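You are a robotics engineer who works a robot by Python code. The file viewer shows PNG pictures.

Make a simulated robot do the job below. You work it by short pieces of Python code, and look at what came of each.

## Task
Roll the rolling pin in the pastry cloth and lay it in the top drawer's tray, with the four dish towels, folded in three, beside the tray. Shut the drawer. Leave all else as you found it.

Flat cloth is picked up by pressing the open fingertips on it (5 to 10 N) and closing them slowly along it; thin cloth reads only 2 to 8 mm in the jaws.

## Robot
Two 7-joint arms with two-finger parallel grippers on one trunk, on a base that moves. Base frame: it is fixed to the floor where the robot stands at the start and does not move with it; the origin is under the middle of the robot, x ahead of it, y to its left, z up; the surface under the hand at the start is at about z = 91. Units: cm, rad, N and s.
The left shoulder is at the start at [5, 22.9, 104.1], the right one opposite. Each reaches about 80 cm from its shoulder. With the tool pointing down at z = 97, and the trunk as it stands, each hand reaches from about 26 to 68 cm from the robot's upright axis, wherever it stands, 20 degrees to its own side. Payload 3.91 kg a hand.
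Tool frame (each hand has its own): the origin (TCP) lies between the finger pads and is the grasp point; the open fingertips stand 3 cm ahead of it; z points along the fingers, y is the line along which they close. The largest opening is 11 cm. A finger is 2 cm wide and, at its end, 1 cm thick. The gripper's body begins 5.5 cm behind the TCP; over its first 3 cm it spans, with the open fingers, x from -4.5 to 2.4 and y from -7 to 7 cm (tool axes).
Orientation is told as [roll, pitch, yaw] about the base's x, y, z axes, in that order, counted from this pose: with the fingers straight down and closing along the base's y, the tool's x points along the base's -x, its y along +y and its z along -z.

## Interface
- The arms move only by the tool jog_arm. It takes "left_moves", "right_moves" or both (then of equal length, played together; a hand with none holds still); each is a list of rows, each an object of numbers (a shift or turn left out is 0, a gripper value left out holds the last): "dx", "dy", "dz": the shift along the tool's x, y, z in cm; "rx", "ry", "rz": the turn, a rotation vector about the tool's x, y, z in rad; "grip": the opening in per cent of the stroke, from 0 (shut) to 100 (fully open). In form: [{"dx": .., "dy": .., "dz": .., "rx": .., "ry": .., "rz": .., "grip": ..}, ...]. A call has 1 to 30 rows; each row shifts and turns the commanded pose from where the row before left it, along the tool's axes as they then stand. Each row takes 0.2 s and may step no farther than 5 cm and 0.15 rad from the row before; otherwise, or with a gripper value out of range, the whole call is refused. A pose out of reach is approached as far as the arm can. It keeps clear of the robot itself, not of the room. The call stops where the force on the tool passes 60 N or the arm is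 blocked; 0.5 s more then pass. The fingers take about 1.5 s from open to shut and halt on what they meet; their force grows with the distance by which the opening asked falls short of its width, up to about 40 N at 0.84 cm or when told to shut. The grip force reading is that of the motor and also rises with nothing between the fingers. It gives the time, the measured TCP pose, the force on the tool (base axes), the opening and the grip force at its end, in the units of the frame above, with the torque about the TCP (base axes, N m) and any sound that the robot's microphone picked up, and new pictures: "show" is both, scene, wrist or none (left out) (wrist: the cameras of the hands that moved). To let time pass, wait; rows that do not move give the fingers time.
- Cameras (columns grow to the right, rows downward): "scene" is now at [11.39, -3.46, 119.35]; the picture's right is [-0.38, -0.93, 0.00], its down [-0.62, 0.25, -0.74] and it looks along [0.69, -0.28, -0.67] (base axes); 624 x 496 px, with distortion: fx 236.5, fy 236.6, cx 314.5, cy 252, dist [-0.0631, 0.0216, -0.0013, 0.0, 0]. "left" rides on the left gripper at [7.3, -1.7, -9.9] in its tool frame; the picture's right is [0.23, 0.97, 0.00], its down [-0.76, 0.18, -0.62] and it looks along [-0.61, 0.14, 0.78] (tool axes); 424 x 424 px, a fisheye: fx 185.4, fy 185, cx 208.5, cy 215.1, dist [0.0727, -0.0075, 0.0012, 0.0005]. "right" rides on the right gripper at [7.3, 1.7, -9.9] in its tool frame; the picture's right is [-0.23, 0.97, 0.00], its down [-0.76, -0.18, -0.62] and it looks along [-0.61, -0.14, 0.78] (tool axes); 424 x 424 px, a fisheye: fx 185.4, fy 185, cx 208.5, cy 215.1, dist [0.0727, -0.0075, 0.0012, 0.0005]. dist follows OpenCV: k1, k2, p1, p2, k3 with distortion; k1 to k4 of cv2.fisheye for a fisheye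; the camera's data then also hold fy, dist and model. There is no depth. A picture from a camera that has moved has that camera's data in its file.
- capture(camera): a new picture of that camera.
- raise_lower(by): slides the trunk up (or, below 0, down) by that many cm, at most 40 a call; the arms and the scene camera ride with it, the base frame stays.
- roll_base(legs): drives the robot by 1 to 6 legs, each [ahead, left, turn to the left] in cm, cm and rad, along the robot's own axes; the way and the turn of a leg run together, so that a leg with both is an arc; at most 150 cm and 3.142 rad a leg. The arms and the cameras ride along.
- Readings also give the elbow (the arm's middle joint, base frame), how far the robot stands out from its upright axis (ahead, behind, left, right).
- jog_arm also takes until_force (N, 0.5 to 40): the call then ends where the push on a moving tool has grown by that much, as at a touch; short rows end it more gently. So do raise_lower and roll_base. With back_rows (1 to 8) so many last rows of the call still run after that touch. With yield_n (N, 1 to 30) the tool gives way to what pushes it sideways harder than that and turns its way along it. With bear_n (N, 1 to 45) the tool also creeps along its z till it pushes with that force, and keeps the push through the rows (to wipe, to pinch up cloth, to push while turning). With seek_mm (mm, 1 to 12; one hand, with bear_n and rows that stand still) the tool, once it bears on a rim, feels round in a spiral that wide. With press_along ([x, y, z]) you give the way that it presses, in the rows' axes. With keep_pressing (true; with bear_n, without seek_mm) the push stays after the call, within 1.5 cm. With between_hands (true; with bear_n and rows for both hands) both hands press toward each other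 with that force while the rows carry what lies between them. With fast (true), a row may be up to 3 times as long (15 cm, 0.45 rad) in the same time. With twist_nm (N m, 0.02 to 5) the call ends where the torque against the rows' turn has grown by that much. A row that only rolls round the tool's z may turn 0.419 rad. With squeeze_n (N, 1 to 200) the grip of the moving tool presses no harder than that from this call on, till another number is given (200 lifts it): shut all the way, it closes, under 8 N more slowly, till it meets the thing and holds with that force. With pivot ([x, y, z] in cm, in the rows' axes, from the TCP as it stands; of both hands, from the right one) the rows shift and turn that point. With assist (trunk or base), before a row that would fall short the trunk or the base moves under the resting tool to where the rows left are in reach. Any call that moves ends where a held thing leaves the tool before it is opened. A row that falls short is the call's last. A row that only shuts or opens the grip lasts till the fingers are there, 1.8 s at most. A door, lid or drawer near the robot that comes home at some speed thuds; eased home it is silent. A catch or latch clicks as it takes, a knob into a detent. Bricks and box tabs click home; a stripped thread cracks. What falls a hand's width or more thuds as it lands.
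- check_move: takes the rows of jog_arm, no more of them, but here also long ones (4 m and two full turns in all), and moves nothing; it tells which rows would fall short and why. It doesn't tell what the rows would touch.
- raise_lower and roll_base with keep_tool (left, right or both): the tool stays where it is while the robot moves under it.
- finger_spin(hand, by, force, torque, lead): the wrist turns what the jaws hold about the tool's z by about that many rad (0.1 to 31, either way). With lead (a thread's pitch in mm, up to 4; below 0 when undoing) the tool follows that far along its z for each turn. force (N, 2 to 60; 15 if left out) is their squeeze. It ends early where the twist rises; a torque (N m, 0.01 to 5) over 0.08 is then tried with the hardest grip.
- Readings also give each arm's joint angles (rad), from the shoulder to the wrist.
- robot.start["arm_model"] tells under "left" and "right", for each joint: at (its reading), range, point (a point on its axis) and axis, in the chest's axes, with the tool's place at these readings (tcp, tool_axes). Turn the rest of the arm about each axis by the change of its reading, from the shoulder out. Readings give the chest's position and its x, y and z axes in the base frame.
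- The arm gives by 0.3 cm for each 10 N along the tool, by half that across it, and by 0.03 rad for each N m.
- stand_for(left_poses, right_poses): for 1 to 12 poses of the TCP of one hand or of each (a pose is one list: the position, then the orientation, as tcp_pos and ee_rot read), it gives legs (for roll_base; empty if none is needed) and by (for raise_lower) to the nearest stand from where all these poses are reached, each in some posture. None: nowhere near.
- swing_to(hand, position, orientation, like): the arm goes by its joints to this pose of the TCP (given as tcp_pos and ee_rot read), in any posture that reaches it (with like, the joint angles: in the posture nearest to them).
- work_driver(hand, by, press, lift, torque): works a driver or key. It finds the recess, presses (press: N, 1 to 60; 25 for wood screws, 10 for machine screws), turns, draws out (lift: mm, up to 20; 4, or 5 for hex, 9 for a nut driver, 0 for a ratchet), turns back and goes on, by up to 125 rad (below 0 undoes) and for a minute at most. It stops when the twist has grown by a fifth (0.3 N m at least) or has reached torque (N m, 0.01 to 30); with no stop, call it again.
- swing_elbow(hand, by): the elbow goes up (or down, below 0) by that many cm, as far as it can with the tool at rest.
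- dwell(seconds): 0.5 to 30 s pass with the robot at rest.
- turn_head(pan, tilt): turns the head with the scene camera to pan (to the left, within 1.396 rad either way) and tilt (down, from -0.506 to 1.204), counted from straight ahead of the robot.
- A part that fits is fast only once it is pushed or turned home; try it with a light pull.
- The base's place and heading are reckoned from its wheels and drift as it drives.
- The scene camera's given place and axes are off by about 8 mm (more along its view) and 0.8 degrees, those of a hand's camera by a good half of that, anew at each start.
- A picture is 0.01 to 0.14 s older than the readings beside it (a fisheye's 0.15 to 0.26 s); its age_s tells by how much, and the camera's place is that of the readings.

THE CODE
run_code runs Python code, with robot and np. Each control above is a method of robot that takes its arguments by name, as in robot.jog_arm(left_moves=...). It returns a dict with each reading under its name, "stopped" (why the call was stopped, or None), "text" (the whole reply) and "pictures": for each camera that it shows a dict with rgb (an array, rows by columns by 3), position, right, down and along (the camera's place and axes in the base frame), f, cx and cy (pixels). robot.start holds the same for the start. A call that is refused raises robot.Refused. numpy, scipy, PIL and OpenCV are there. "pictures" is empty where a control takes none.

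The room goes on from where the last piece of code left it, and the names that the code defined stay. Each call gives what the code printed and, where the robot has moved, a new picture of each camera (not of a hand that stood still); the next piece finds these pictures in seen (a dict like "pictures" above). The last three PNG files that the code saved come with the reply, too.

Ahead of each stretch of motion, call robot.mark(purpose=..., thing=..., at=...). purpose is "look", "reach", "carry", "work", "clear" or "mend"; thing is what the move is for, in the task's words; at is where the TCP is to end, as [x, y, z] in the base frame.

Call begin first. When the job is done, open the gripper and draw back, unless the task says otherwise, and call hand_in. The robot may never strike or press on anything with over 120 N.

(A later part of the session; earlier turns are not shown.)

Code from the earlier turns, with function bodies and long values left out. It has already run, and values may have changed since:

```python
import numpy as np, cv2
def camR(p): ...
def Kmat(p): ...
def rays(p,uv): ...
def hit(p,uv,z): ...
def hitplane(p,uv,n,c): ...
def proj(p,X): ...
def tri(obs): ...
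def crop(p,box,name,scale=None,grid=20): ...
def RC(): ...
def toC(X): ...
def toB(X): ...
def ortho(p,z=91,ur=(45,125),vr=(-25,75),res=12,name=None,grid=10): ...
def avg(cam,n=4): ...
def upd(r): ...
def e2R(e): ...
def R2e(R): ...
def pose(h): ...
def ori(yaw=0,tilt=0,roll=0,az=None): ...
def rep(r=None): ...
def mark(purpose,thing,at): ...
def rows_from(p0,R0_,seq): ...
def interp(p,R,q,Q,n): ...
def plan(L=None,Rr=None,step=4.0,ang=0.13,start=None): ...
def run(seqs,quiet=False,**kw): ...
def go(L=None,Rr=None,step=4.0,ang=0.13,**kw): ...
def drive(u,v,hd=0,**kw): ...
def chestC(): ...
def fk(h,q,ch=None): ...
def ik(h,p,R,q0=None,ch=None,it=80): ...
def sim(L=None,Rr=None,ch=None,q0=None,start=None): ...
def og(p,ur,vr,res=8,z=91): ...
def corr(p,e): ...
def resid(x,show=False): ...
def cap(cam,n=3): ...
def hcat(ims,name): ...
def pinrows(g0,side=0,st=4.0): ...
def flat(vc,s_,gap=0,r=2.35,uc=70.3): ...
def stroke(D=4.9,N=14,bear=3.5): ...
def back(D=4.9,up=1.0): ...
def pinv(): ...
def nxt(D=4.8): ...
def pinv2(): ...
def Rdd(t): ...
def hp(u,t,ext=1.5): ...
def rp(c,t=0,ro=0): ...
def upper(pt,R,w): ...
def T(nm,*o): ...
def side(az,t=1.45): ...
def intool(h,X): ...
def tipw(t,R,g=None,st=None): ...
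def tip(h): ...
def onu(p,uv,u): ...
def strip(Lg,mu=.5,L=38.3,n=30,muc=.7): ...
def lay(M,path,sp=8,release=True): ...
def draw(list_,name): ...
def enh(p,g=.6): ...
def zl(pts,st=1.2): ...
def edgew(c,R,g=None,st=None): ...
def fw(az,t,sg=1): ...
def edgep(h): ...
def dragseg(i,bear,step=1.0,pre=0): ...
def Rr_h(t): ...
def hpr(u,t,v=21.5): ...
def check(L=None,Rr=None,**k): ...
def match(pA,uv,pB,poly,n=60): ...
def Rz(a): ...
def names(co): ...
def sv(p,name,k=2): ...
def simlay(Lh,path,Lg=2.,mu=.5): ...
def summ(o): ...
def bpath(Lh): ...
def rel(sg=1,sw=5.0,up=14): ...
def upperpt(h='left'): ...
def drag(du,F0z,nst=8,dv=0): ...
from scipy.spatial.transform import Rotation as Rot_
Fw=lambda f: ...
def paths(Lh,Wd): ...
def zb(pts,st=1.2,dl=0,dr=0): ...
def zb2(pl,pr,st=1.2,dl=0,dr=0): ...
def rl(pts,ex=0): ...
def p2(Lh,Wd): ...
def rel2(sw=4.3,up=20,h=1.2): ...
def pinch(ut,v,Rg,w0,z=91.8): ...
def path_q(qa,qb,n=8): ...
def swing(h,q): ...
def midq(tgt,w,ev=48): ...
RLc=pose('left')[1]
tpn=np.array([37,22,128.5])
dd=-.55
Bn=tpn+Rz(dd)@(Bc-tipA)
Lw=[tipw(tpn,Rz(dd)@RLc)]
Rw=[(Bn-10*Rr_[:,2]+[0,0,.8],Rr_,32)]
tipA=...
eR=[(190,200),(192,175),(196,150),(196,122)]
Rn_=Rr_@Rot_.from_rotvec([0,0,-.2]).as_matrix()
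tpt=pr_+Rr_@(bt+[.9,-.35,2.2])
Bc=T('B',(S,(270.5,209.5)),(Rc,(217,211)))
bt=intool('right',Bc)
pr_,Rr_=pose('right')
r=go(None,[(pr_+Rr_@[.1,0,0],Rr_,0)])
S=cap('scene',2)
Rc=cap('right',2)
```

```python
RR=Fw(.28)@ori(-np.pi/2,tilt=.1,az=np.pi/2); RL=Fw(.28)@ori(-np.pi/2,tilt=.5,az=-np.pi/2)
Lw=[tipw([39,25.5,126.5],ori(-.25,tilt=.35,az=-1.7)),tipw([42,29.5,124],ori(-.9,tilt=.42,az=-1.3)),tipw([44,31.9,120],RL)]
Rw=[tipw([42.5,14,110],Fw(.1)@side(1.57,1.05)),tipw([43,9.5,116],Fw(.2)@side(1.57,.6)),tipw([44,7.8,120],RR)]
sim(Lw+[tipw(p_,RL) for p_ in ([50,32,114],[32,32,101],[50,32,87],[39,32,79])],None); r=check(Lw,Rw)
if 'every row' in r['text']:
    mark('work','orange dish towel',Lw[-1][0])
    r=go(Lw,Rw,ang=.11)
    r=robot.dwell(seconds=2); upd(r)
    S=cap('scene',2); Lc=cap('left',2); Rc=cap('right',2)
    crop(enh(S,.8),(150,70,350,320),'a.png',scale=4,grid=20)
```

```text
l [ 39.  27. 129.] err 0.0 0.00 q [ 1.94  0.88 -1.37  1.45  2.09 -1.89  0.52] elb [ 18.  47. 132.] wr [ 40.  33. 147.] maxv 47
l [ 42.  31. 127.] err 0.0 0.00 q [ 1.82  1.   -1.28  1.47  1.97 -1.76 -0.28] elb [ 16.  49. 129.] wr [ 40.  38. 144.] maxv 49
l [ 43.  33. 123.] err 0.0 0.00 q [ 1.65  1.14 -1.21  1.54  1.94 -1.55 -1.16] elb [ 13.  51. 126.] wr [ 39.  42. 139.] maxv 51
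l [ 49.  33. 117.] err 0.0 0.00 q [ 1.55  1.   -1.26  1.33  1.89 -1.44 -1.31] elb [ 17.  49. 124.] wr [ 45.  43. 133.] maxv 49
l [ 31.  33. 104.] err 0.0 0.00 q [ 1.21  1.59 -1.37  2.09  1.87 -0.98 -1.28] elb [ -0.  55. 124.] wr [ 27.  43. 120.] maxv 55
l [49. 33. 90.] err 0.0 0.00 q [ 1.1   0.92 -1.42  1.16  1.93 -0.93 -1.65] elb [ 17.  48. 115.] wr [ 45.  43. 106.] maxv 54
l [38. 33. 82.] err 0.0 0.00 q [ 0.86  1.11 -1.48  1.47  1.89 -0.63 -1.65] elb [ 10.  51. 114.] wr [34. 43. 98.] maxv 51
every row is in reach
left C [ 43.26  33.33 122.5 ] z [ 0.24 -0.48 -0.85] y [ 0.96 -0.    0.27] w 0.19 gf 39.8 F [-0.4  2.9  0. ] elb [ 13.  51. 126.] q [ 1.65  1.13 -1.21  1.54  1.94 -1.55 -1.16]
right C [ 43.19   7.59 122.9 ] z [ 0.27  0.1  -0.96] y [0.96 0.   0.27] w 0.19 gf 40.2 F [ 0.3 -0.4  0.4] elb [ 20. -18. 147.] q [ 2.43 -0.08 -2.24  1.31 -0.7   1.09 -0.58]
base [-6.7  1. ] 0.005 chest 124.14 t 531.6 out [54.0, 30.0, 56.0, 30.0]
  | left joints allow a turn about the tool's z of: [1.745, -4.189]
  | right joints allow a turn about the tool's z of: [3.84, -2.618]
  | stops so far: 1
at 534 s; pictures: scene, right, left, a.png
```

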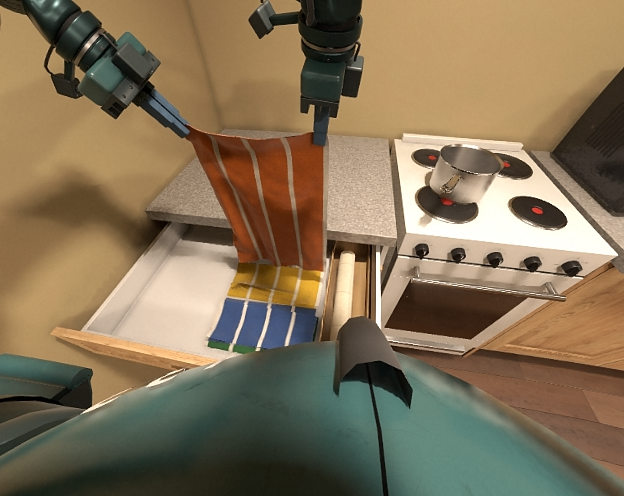

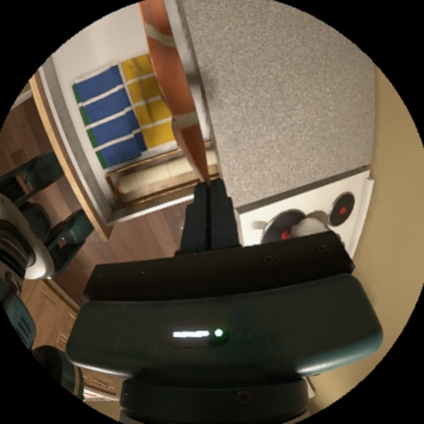

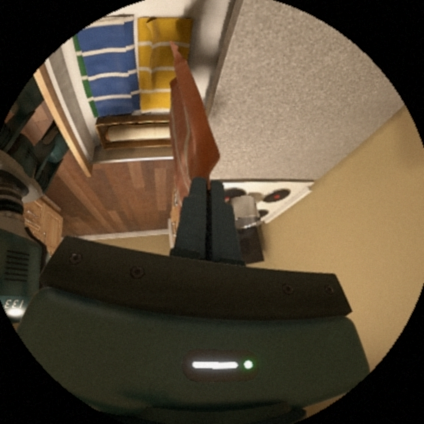

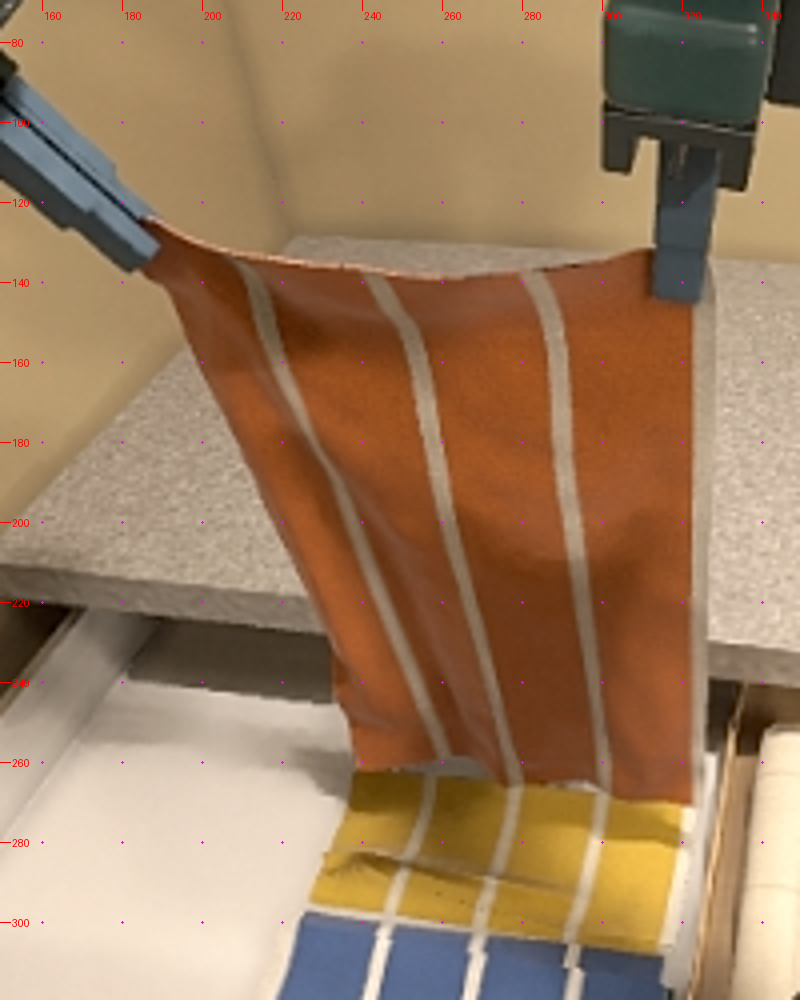

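```python
r=go([tipw([44,32.8,120.9],RL,None,.5)],[tipw([44,7.9,119.7],RR,None,.5)])
r=robot.dwell(seconds=1.5); upd(r)
S=cap('scene',3); Lc=cap('left',3); Rc=cap('right',3)
crop(enh(S,.8),(170,110,345,300),'a.png',scale=5.5,grid=10); crop(enh(Lc,.8),(130,10,240,200),'b.png',scale=5.5,grid=10); crop(enh(Rc,.8),(125,20,235,200),'c.png',scale=5.5,grid=10)
```

```text
left C [ 43.27  34.15 123.46] z [ 0.24 -0.48 -0.84] y [ 0.96 -0.    0.27] w 0.19 gf 40.5 F [-0.2 -0.2 -0.5] elb [ 13.  51. 126.] q [ 1.66  1.13 -1.2   1.51  1.95 -1.58 -1.18]
right C [ 43.19   7.67 122.53] z [ 0.27  0.1  -0.96] y [0.96 0.   0.27] w 0.19 gf 40.3 F [0.4 2.6 0.8] elb [ 20. -18. 147.] q [ 2.42 -0.08 -2.24  1.32 -0.7   1.08 -0.58]
base [-6.7  1. ] 0.005 chest 124.14 t 534.6 out [54.0, 30.0, 56.0, 30.0]
  | left joints allow a turn about the tool's z of: [1.745, -4.189]
  | right joints allow a turn about the tool's z of: [3.84, -2.618]
  | stops so far: 1
at 536 s; pictures: scene, right, left, a.png, b.png, c.png
```

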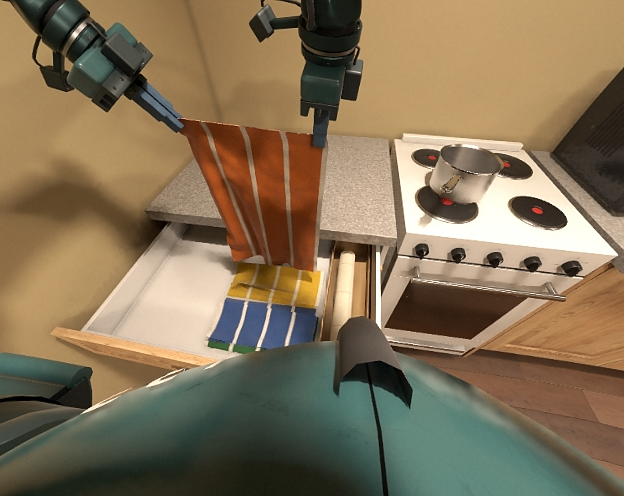

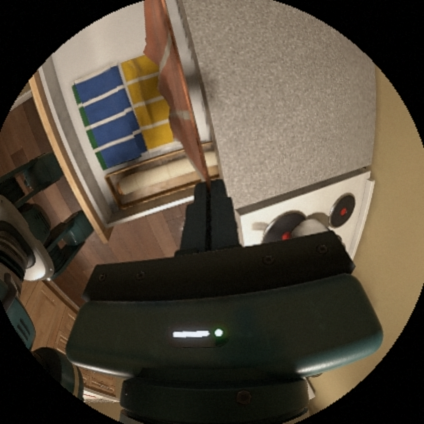

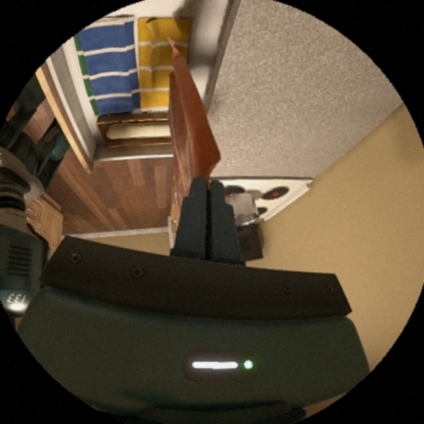

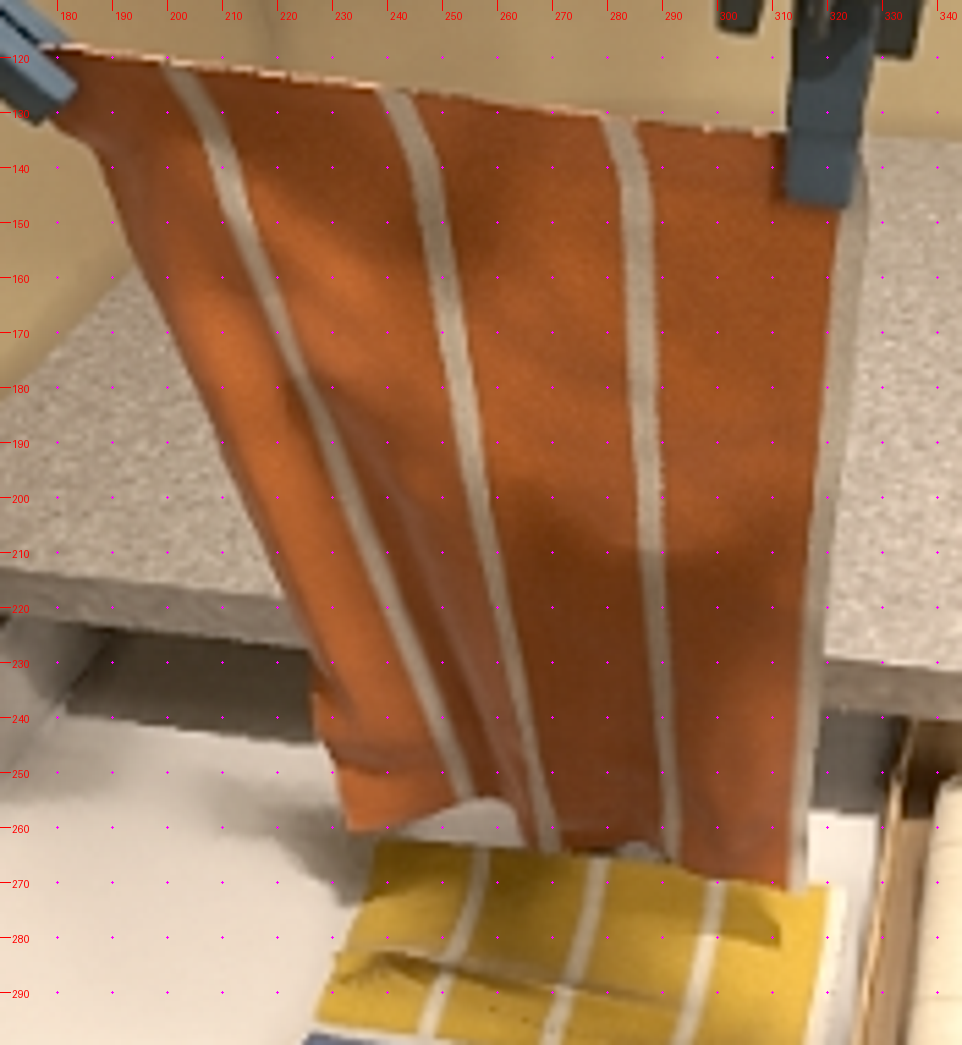

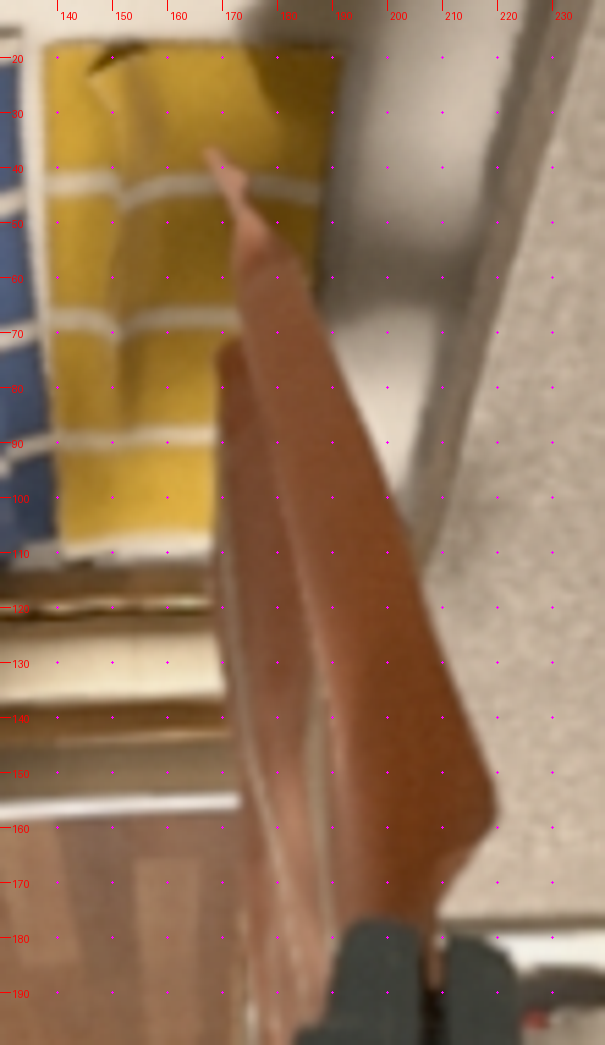

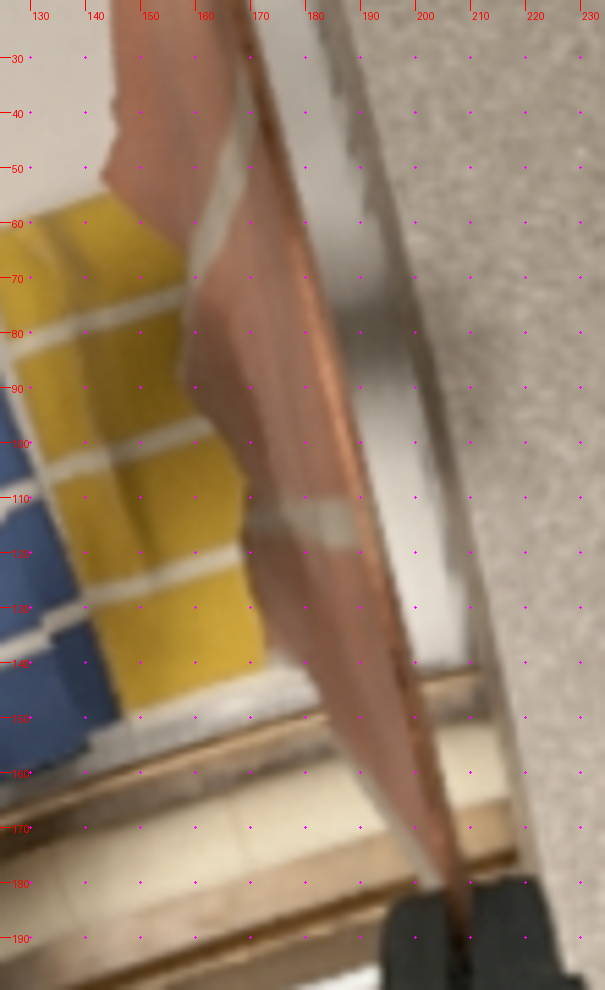

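```python
tipA=tip('left'); print(tip('left'),tip('right'))
T('BL',(S,(233,260.5)),(Lc,(167,36.5)),(Rc,(142.5,51)))
T('st2',(S,(268,264.5)),(Rc,(157,88)),(Lc,(169,74)))
T('st3',(S,(292,266.5)),(Rc,(168,115)))
T('BR',(S,(316.5,272)),(Rc,(173,139)))
for u_ in (44,46,48): print(onu(S,(256,255),u_).round(1))
print('yellow far edge',toC(hit(Lc,(192,17.5),77.3)).round(1),'near',toC(hit(Lc,(137.5,17.5),77)).round(1))
```

```text
[ 43.99465583  32.67548715 120.93574179] [ 44.00658167   7.9693408  119.65041402]
BL [42.1 31.9 85.4] [0.1  0.18 0.25] dist to tip 35.6
st2 [43.1 22.3 84. ] [0.13 0.19 0.17] dist to tip 38.4
st3 [44.  15.3 83.3] [0.1 0.1] dist to tip 41.4
BR [43.7  8.5 82.4] [0.27 0.27] dist to tip 45.4
[[44.  25.5 86.6]]
[[46.  26.7 84. ]]
[[48.  27.9 81.4]]
yellow far edge [[47.3 34.5 77.3]] near [[35.4 33.9 77. ]]
at 536 s; pictures: none, as the robot has not moved
```

```python
vR=8.5; vL=33.15
def uz(pts,st=1.1,dz=-.1): return [tipw([u_,vL,z_+dz],RL,None,st) for u_,z_ in pts],[tipw([u_,vR,z_],RR,None,st) for u_,z_ in pts]
A_=uz([(50,116.2)],1.2); B_=uz([(46.3,114.1),(42.5,111.5),(39.3,108.4)])
r=check(A_[0]+B_[0],A_[1]+B_[1])
if 'every row' in r['text']:
    mark('work','orange dish towel',B_[0][-1][0])
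    r=go(*A_); r=robot.dwell(seconds=1.5)
    r=go(*B_)
    S=cap('scene',2); Lc=cap('left',2); Rc=cap('right',2)
    crop(enh(S,.8),(190,180,345,320),'a.png',scale=5.5,grid=10); crop(enh(Lc,1.0),(110,0,290,210),'b.png',scale=4,grid=20); crop(enh(Rc,1.0),(110,0,290,210),'c.png',scale=4,grid=20)
```

```text
every row is in reach
left C [ 49.17  34.66 118.74] z [ 0.25 -0.48 -0.84] y [0.96 0.   0.28] w 0.19 gf 39.8 F [-0.7  0.4 -0.7] elb [ 17.  49. 125.] q [ 1.58  1.   -1.23  1.29  1.88 -1.51 -1.32]
right C [ 49.1    8.13 119.1 ] z [ 0.28  0.1  -0.96] y [ 0.96 -0.    0.28] w 0.19 gf 40.1 F [0.3 2.2 0.5] elb [ 24. -16. 141.] q [ 2.19 -0.12 -2.19  1.06 -0.85  1.14 -0.64]
base [-6.7  1. ] 0.005 chest 124.05 t 538.1 out [60.0, 30.0, 54.0, 30.0]
  | left joints allow a turn about the tool's z of: [1.571, -4.363]
  | right joints allow a turn about the tool's z of: [3.84, -2.443]
  | stops so far: 1
left C [ 38.6   34.62 110.69] z [ 0.24 -0.48 -0.84] y [ 0.96 -0.    0.28] w 0.19 gf 40.2 F [-0.1 -0.  -0.2] elb [  6.  54. 123.] q [ 1.38  1.38 -1.27  1.81  1.93 -1.25 -1.26]
right C [ 38.57   8.15 111.23] z [ 0.28  0.1  -0.96] y [ 0.96 -0.01  0.28] w 0.19 gf 39.9 F [0.4 2.7 0.5] elb [ 22. -17. 144.] q [ 2.34 -0.1  -2.26  1.63 -0.96  0.8  -0.24]
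base [-6.7  1. ] 0.005 chest 124.09 t 543.1 out [50.0, 30.0, 59.0, 30.0]
  | left joints allow a turn about the tool's z of: [1.745, -4.189]
  | right joints allow a turn about the tool's z of: [3.665, -2.793]
  | stops so far: 1
at 544 s; pictures: scene, right, left, a.png, b.png, c.png
```

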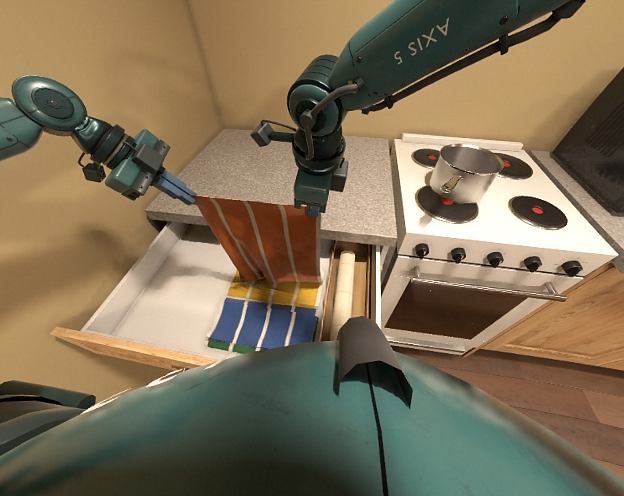

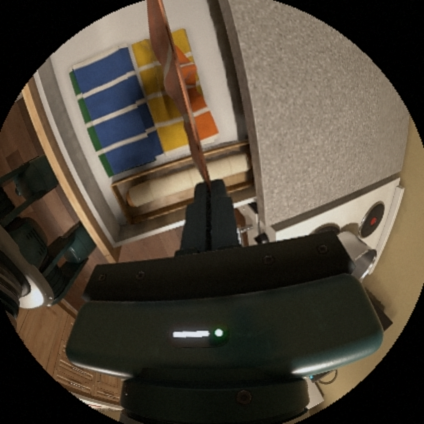

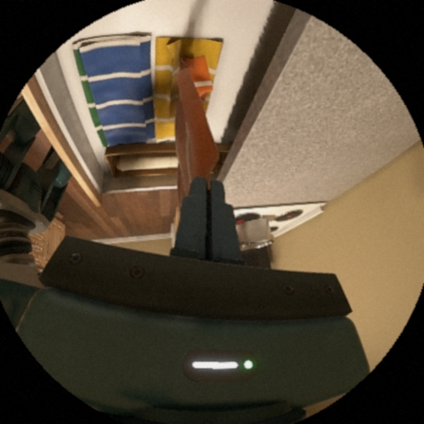

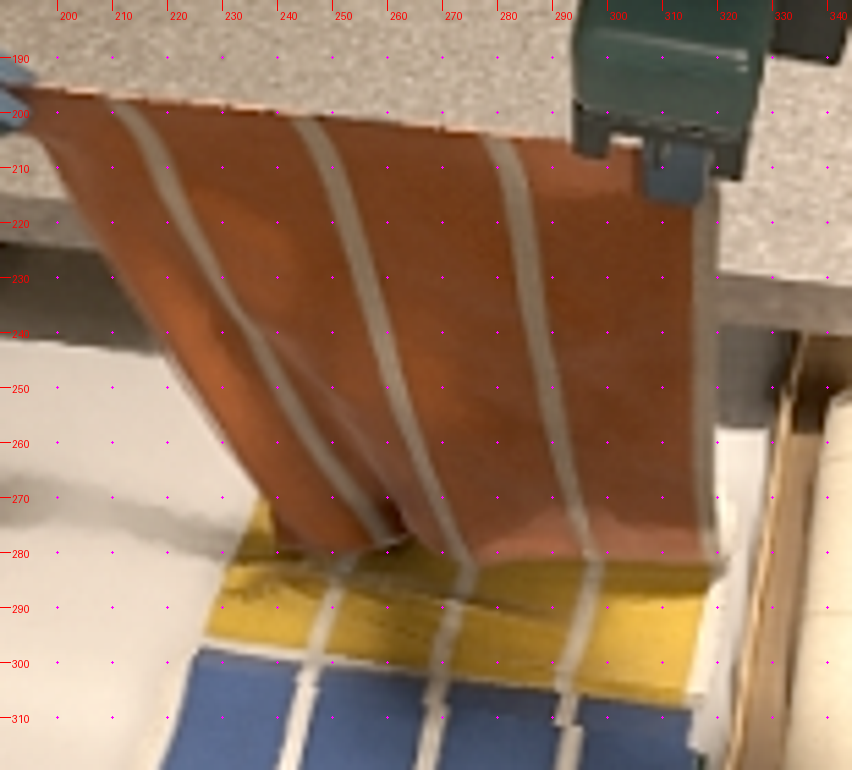

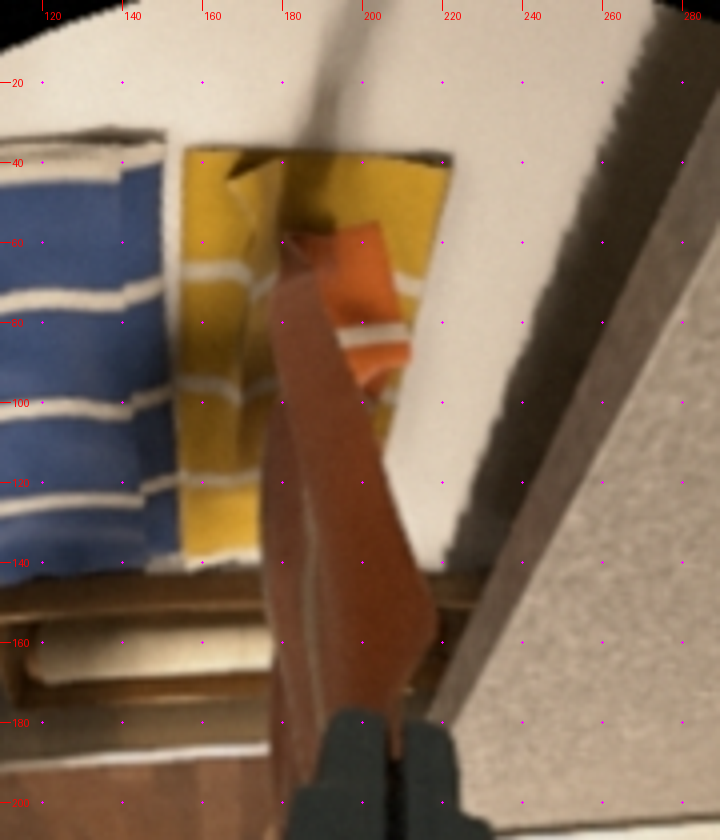

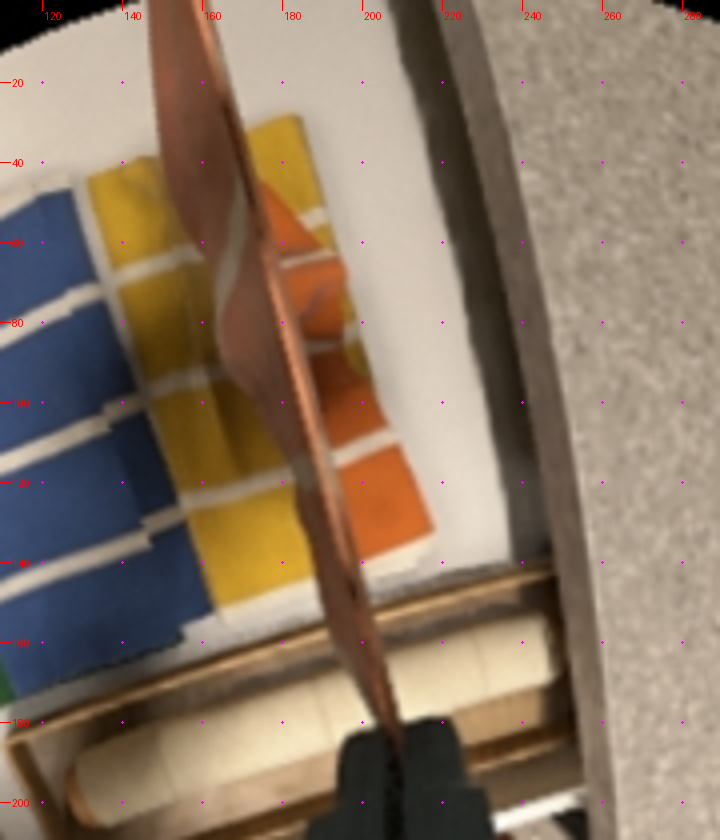

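```python
tipA=tip('left')
for nm,uv in [('BL',(204.5,54.5)),('st1',(211,81.5)),('wave',(212,89)),('yel far-left',(222.5,39))]: print(nm,toC(hit(Lc,uv,77.5)).round(1))
for nm,uv in [('st1',(193.5,63)),('wave',(196.5,68)),('st2',(194,85)),('st3',(209,108)),('BR',(218.5,133)),('yel far-left',(184,28.5))]: print(nm,toC(hit(Rc,uv,77.5)).round(1))
T('st1',(Lc,(211,81.5)),(Rc,(193.5,63))); T('wave',(Lc,(212,89)),(Rc,(196.5,68)))
Lc=cap('left',4); Rc=cap('right',4)
crop(enh(Lc,.9),(165,35,235,125),'b.png',scale=10,grid=10); crop(enh(Rc,.9),(160,25,230,145),'c.png',scale=9,grid=10)
```

```text
BL [[44.5 30.9 77.5]]
st1 [[47.  25.  77.5]]
wave [[47.7 23.1 77.5]]
yel far-left [[47.2 34.6 77.5]]
st1 [[47.9 25.7 77.5]]
wave [[48.3 24.4 77.5]]
st2 [[46.8 20.6 77.5]]
st3 [[48.9 14.7 77.5]]
BR [[49.8  8.3 77.5]]
yel far-left [[47.9 34.2 77.5]]
st1 [47.2 25.4 78.3] [0.44 0.44] dist to tip 31.8
wave [47.5 24.  79.1] [0.35 0.35] dist to tip 31.6
at 544 s; pictures: b.png, c.png
```

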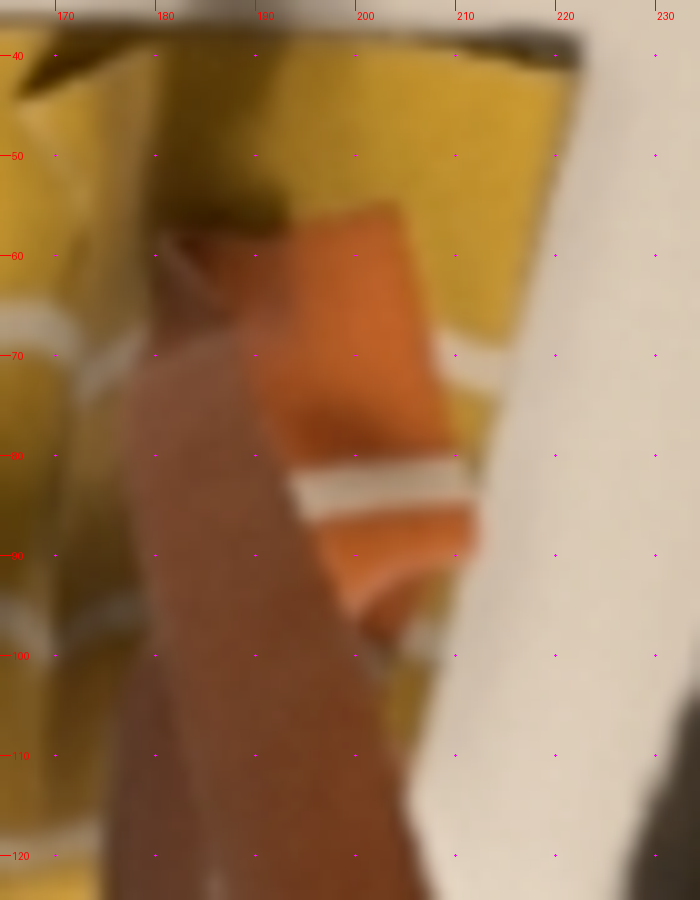

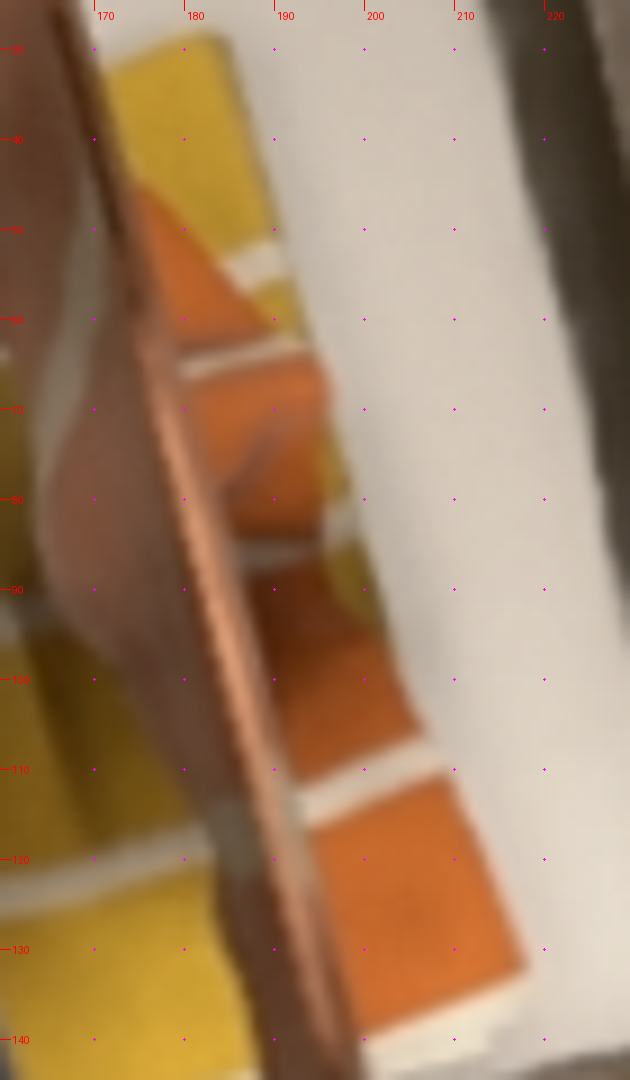

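```python
mark('work','orange dish towel',[29,34,104])
r=go([tipw([35.5,33.3,103.6],RL,None,1.1),tipw([29.8,33.4,101.8],RL,None,.8)],[tipw([35.5,8.6,104.7],RR,None,1.1),tipw([29.2,8.7,103.3],RR,None,.8)])
S=cap('scene',2); Lc=cap('left',2); Rc=cap('right',2)
crop(enh(Lc,1.0),(130,10,300,200),'b.png',scale=5,grid=20); crop(enh(Rc,1.0),(130,0,300,200),'c.png',scale=5,grid=20)
```

```text
left C [ 29.14  34.83 104.36] z [ 0.24 -0.48 -0.84] y [ 0.96 -0.    0.28] w 0.19 gf 39.8 F [-0.1 -0.6 -0.3] elb [ -3.  55. 125.] q [ 1.21  1.68 -1.36  2.13  1.92 -0.99 -1.34]
right C [ 28.42   8.42 106.14] z [ 0.28  0.1  -0.96] y [0.96 0.   0.28] w 0.19 gf 40.4 F [0.5 3.2 0.1] elb [ 21. -15. 145.] q [ 2.38 -0.16 -2.18  1.96 -1.26  0.69  0.26]
base [-6.7  1. ] 0.005 chest 124.07 t 547.2 out [40.0, 30.0, 60.0, 30.0]
  | left joints allow a turn about the tool's z of: [1.571, -4.363]
  | right joints allow a turn about the tool's z of: [1.745, -3.316]
  | stops so far: 1
at 548 s; pictures: scene, right, left, b.png, c.png
```

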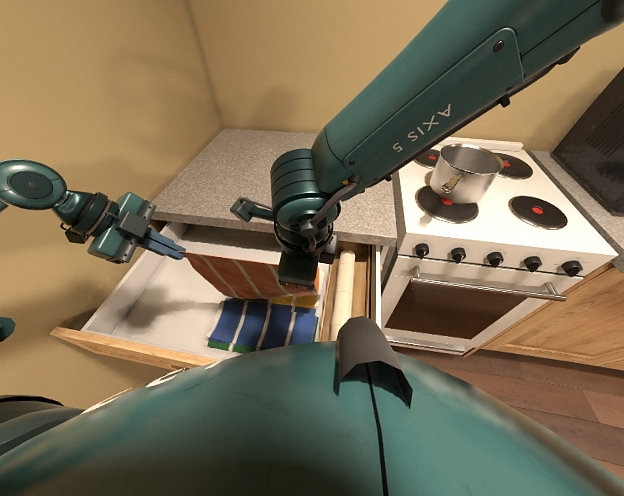

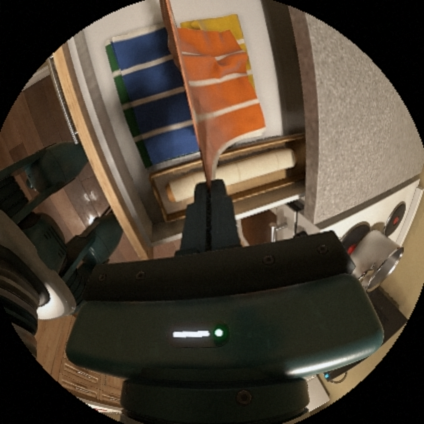

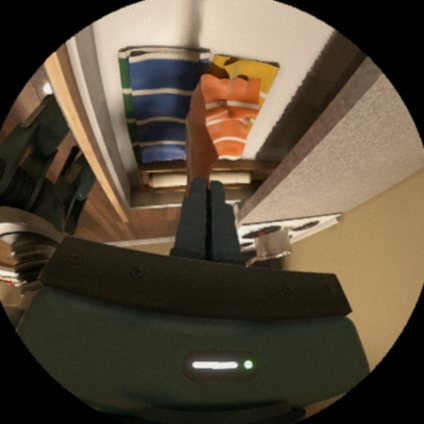

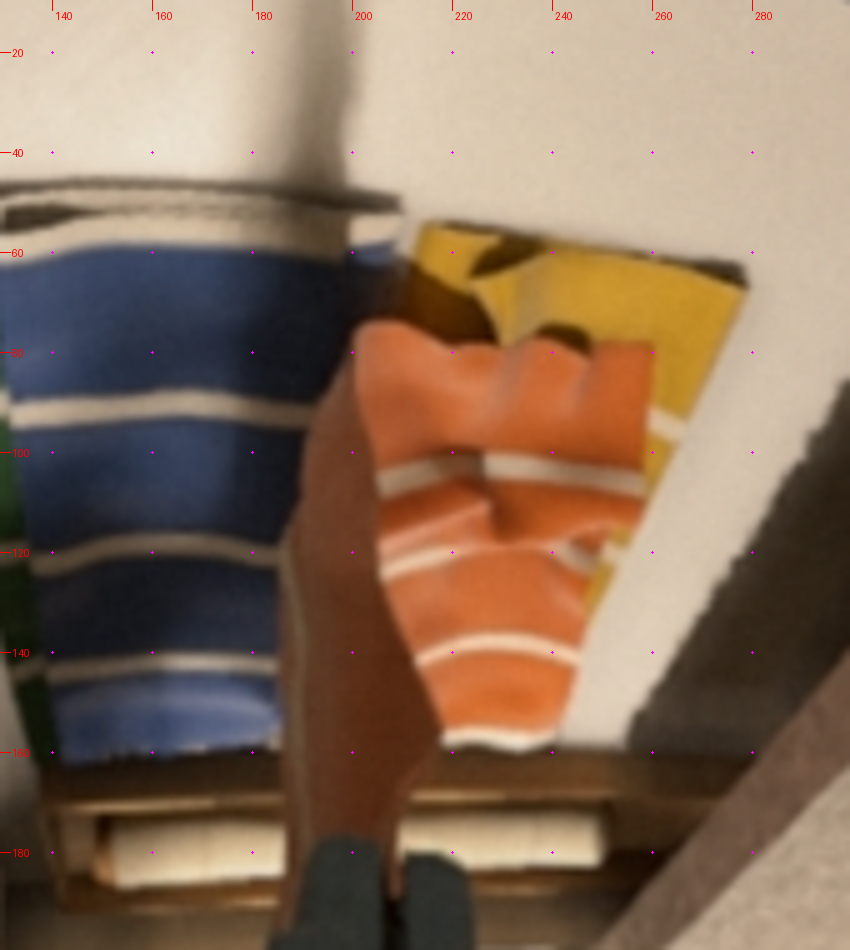

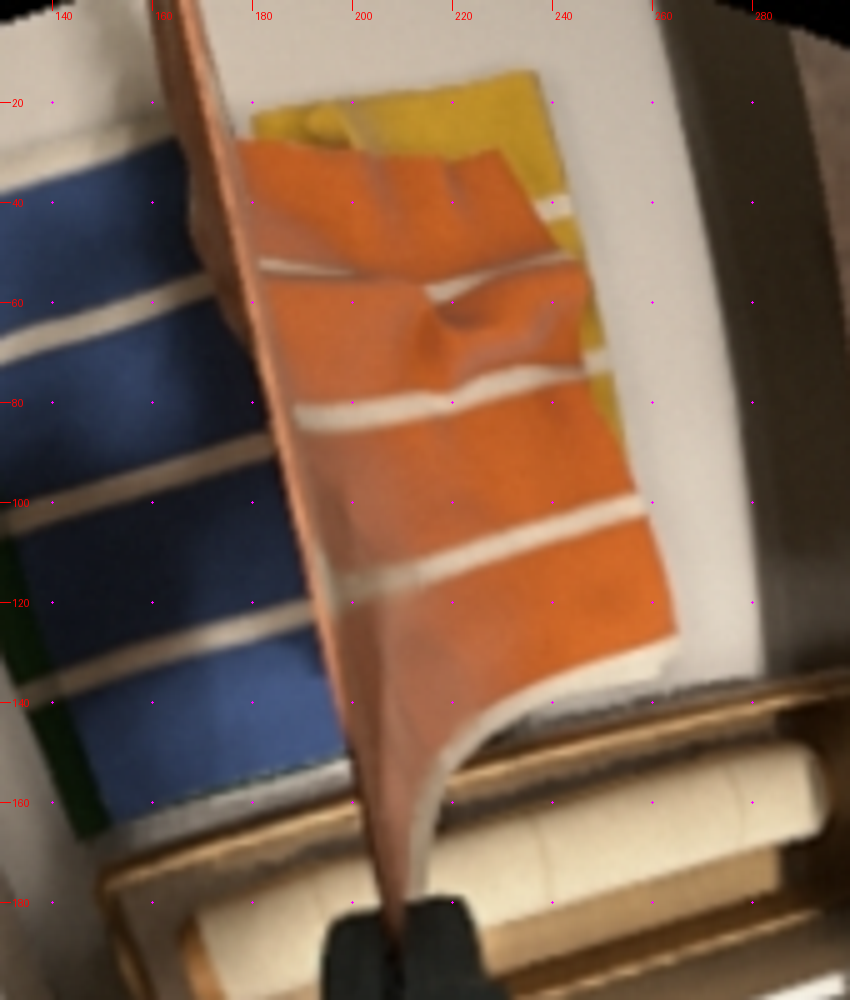

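```python
mark('mend','orange dish towel',[49.5,34,116])
r=go([tipw([37,33.2,107],RL,None,2),tipw([44,33,114],RL,None,2),tipw([47.5,32.7,115.5],RL,None,1.2),tipw([50.3,32.5,113.6],RL,None,.7)],
     [tipw([37,8.5,108],RR,None,2),tipw([44.5,8.3,114.8],RR,None,2),tipw([47.5,8.1,116.6],RR,None,1.2),tipw([49.8,7.9,114.8],RR,None,.7)])
r=robot.dwell(seconds=1.2)
S=cap('scene',2); Lc=cap('left',2); Rc=cap('right',2)
crop(enh(S,.8),(190,150,345,310),'a.png',scale=5.5,grid=10); crop(enh(Lc,1.0),(100,0,260,200),'b.png',scale=4,grid=20)
```

```text
left C [ 49.59  34.09 116.07] z [ 0.25 -0.47 -0.85] y [0.96 0.   0.28] w 0.19 gf 40.0 F [-0.5  0.4  0. ] elb [ 17.  49. 124.] q [ 1.52  1.   -1.22  1.31  1.86 -1.45 -1.32]
right C [ 49.02   7.59 117.55] z [ 0.27  0.1  -0.96] y [0.96 0.   0.27] w 0.19 gf 40.0 F [0.3 2.1 0.2] elb [ 26. -18. 139.] q [ 2.12 -0.06 -2.08  1.1  -1.01  1.17 -0.57]
base [-6.7  1. ] 0.005 chest 124.28 t 552.0 out [61.0, 30.0, 54.0, 30.0]
  | left joints allow a turn about the tool's z of: [1.571, -4.363]
  | right joints allow a turn about the tool's z of: [3.84, -2.443]
  | stops so far: 1
at 554 s; pictures: scene, right, left, a.png, b.png
```

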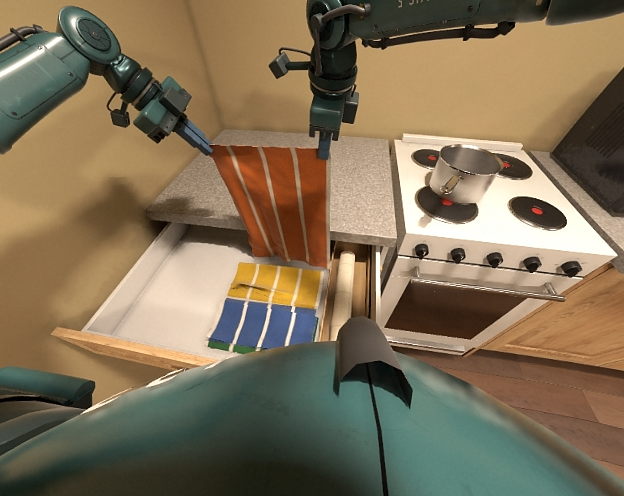

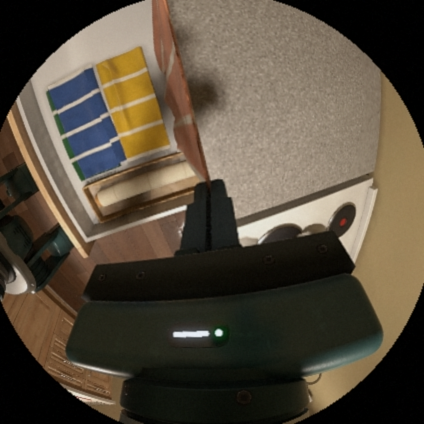

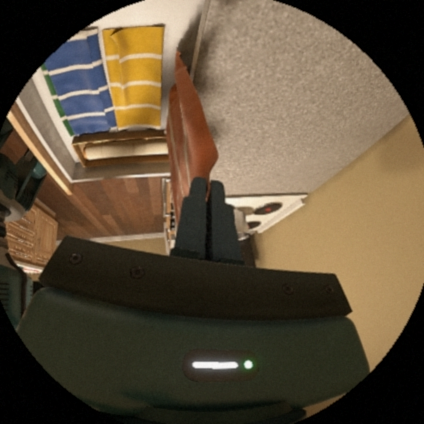

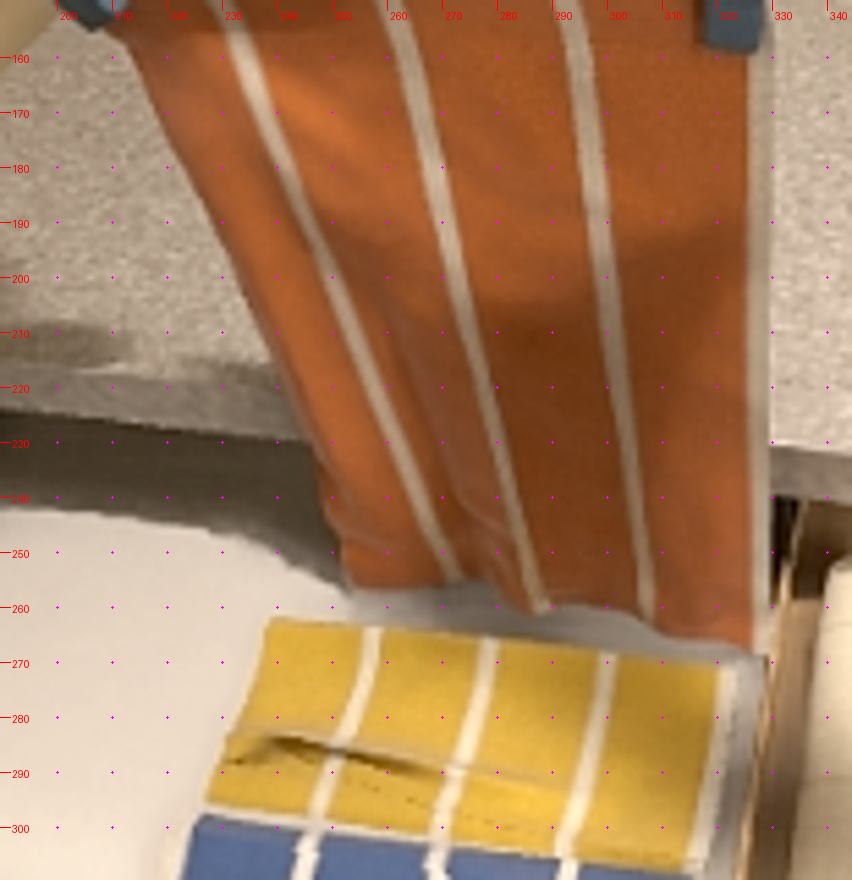

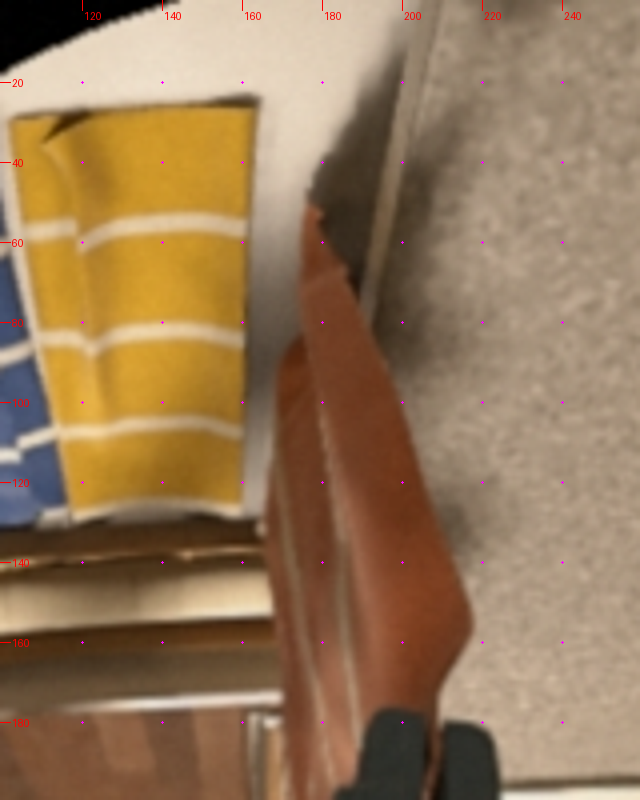

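```python
def uzv(pts,st=1.0): return [tipw([u_+du,32.5+dv,z_+dz],RL,None,st) for u_,z_,dv,du,dz in pts],[tipw([u_,7.9+dv,z_],RR,None,st) for u_,z_,dv,du,dz in pts]
r=go(*uzv([(49.8,115.0,3.2,.5,-1.2)],.7)); r=robot.dwell(seconds=.8)
r=go(*uzv([(46,112.2,2.8,.5,-1.2),(41.5,110,2.2,.3,-1.2),(37.5,109.2,1.8,0,-1.2)],1.0))
S=cap('scene',2); Lc=cap('left',2); Rc=cap('right',2)
crop(enh(S,.8),(190,180,345,320),'a.png',scale=5.5,grid=10); crop(enh(Lc,1.0),(130,0,290,190),'b.png',scale=5,grid=20); crop(enh(Rc,1.0),(110,0,290,190),'c.png',scale=5,grid=20)
```

```text
left C [ 49.48  37.09 116.43] z [ 0.24 -0.48 -0.84] y [ 0.96 -0.    0.27] w 0.19 gf 40.1 F [-0.4  2.  -0.3] elb [ 16.  49. 124.] q [ 1.52  1.01 -1.2   1.23  1.87 -1.51 -1.41]
right C [ 48.9   10.72 117.9 ] z [ 0.27  0.1  -0.96] y [0.96 0.   0.28] w 0.19 gf 40.5 F [0.4 0.3 0.3] elb [ 25. -15. 139.] q [ 2.09 -0.16 -2.06  0.98 -1.01  1.21 -0.57]
base [-6.7  1. ] 0.005 chest 124.28 t 555.1 out [61.0, 30.0, 55.0, 30.0]
  | left joints allow a turn about the tool's z of: [1.571, -4.363]
  | right joints allow a turn about the tool's z of: [3.316, -2.443]
  | stops so far: 1
left C [ 36.85  35.77 110.52] z [ 0.24 -0.48 -0.84] y [ 0.96 -0.    0.27] w 0.19 gf 39.6 F [-0.2  2.7 -0.3] elb [  4.  55. 123.] q [ 1.36  1.44 -1.26  1.85  1.95 -1.25 -1.28]
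right C [ 36.75   9.52 112.  ] z [ 0.28  0.1  -0.96] y [ 0.96 -0.01  0.28] w 0.19 gf 40.2 F [0.5 0.4 0.5] elb [ 23. -18. 143.] q [ 2.28 -0.06 -2.12  1.65 -1.1   0.92 -0.11]
base [-6.7  1. ] 0.005 chest 124.01 t 559.8 out [48.0, 30.0, 59.0, 30.0]
  | left joints allow a turn about the tool's z of: [1.745, -4.189]
  | right joints allow a turn about the tool's z of: [2.793, -2.967]
  | stops so far: 1
at 560 s; pictures: scene, right, left, a.png, b.png, c.png
```

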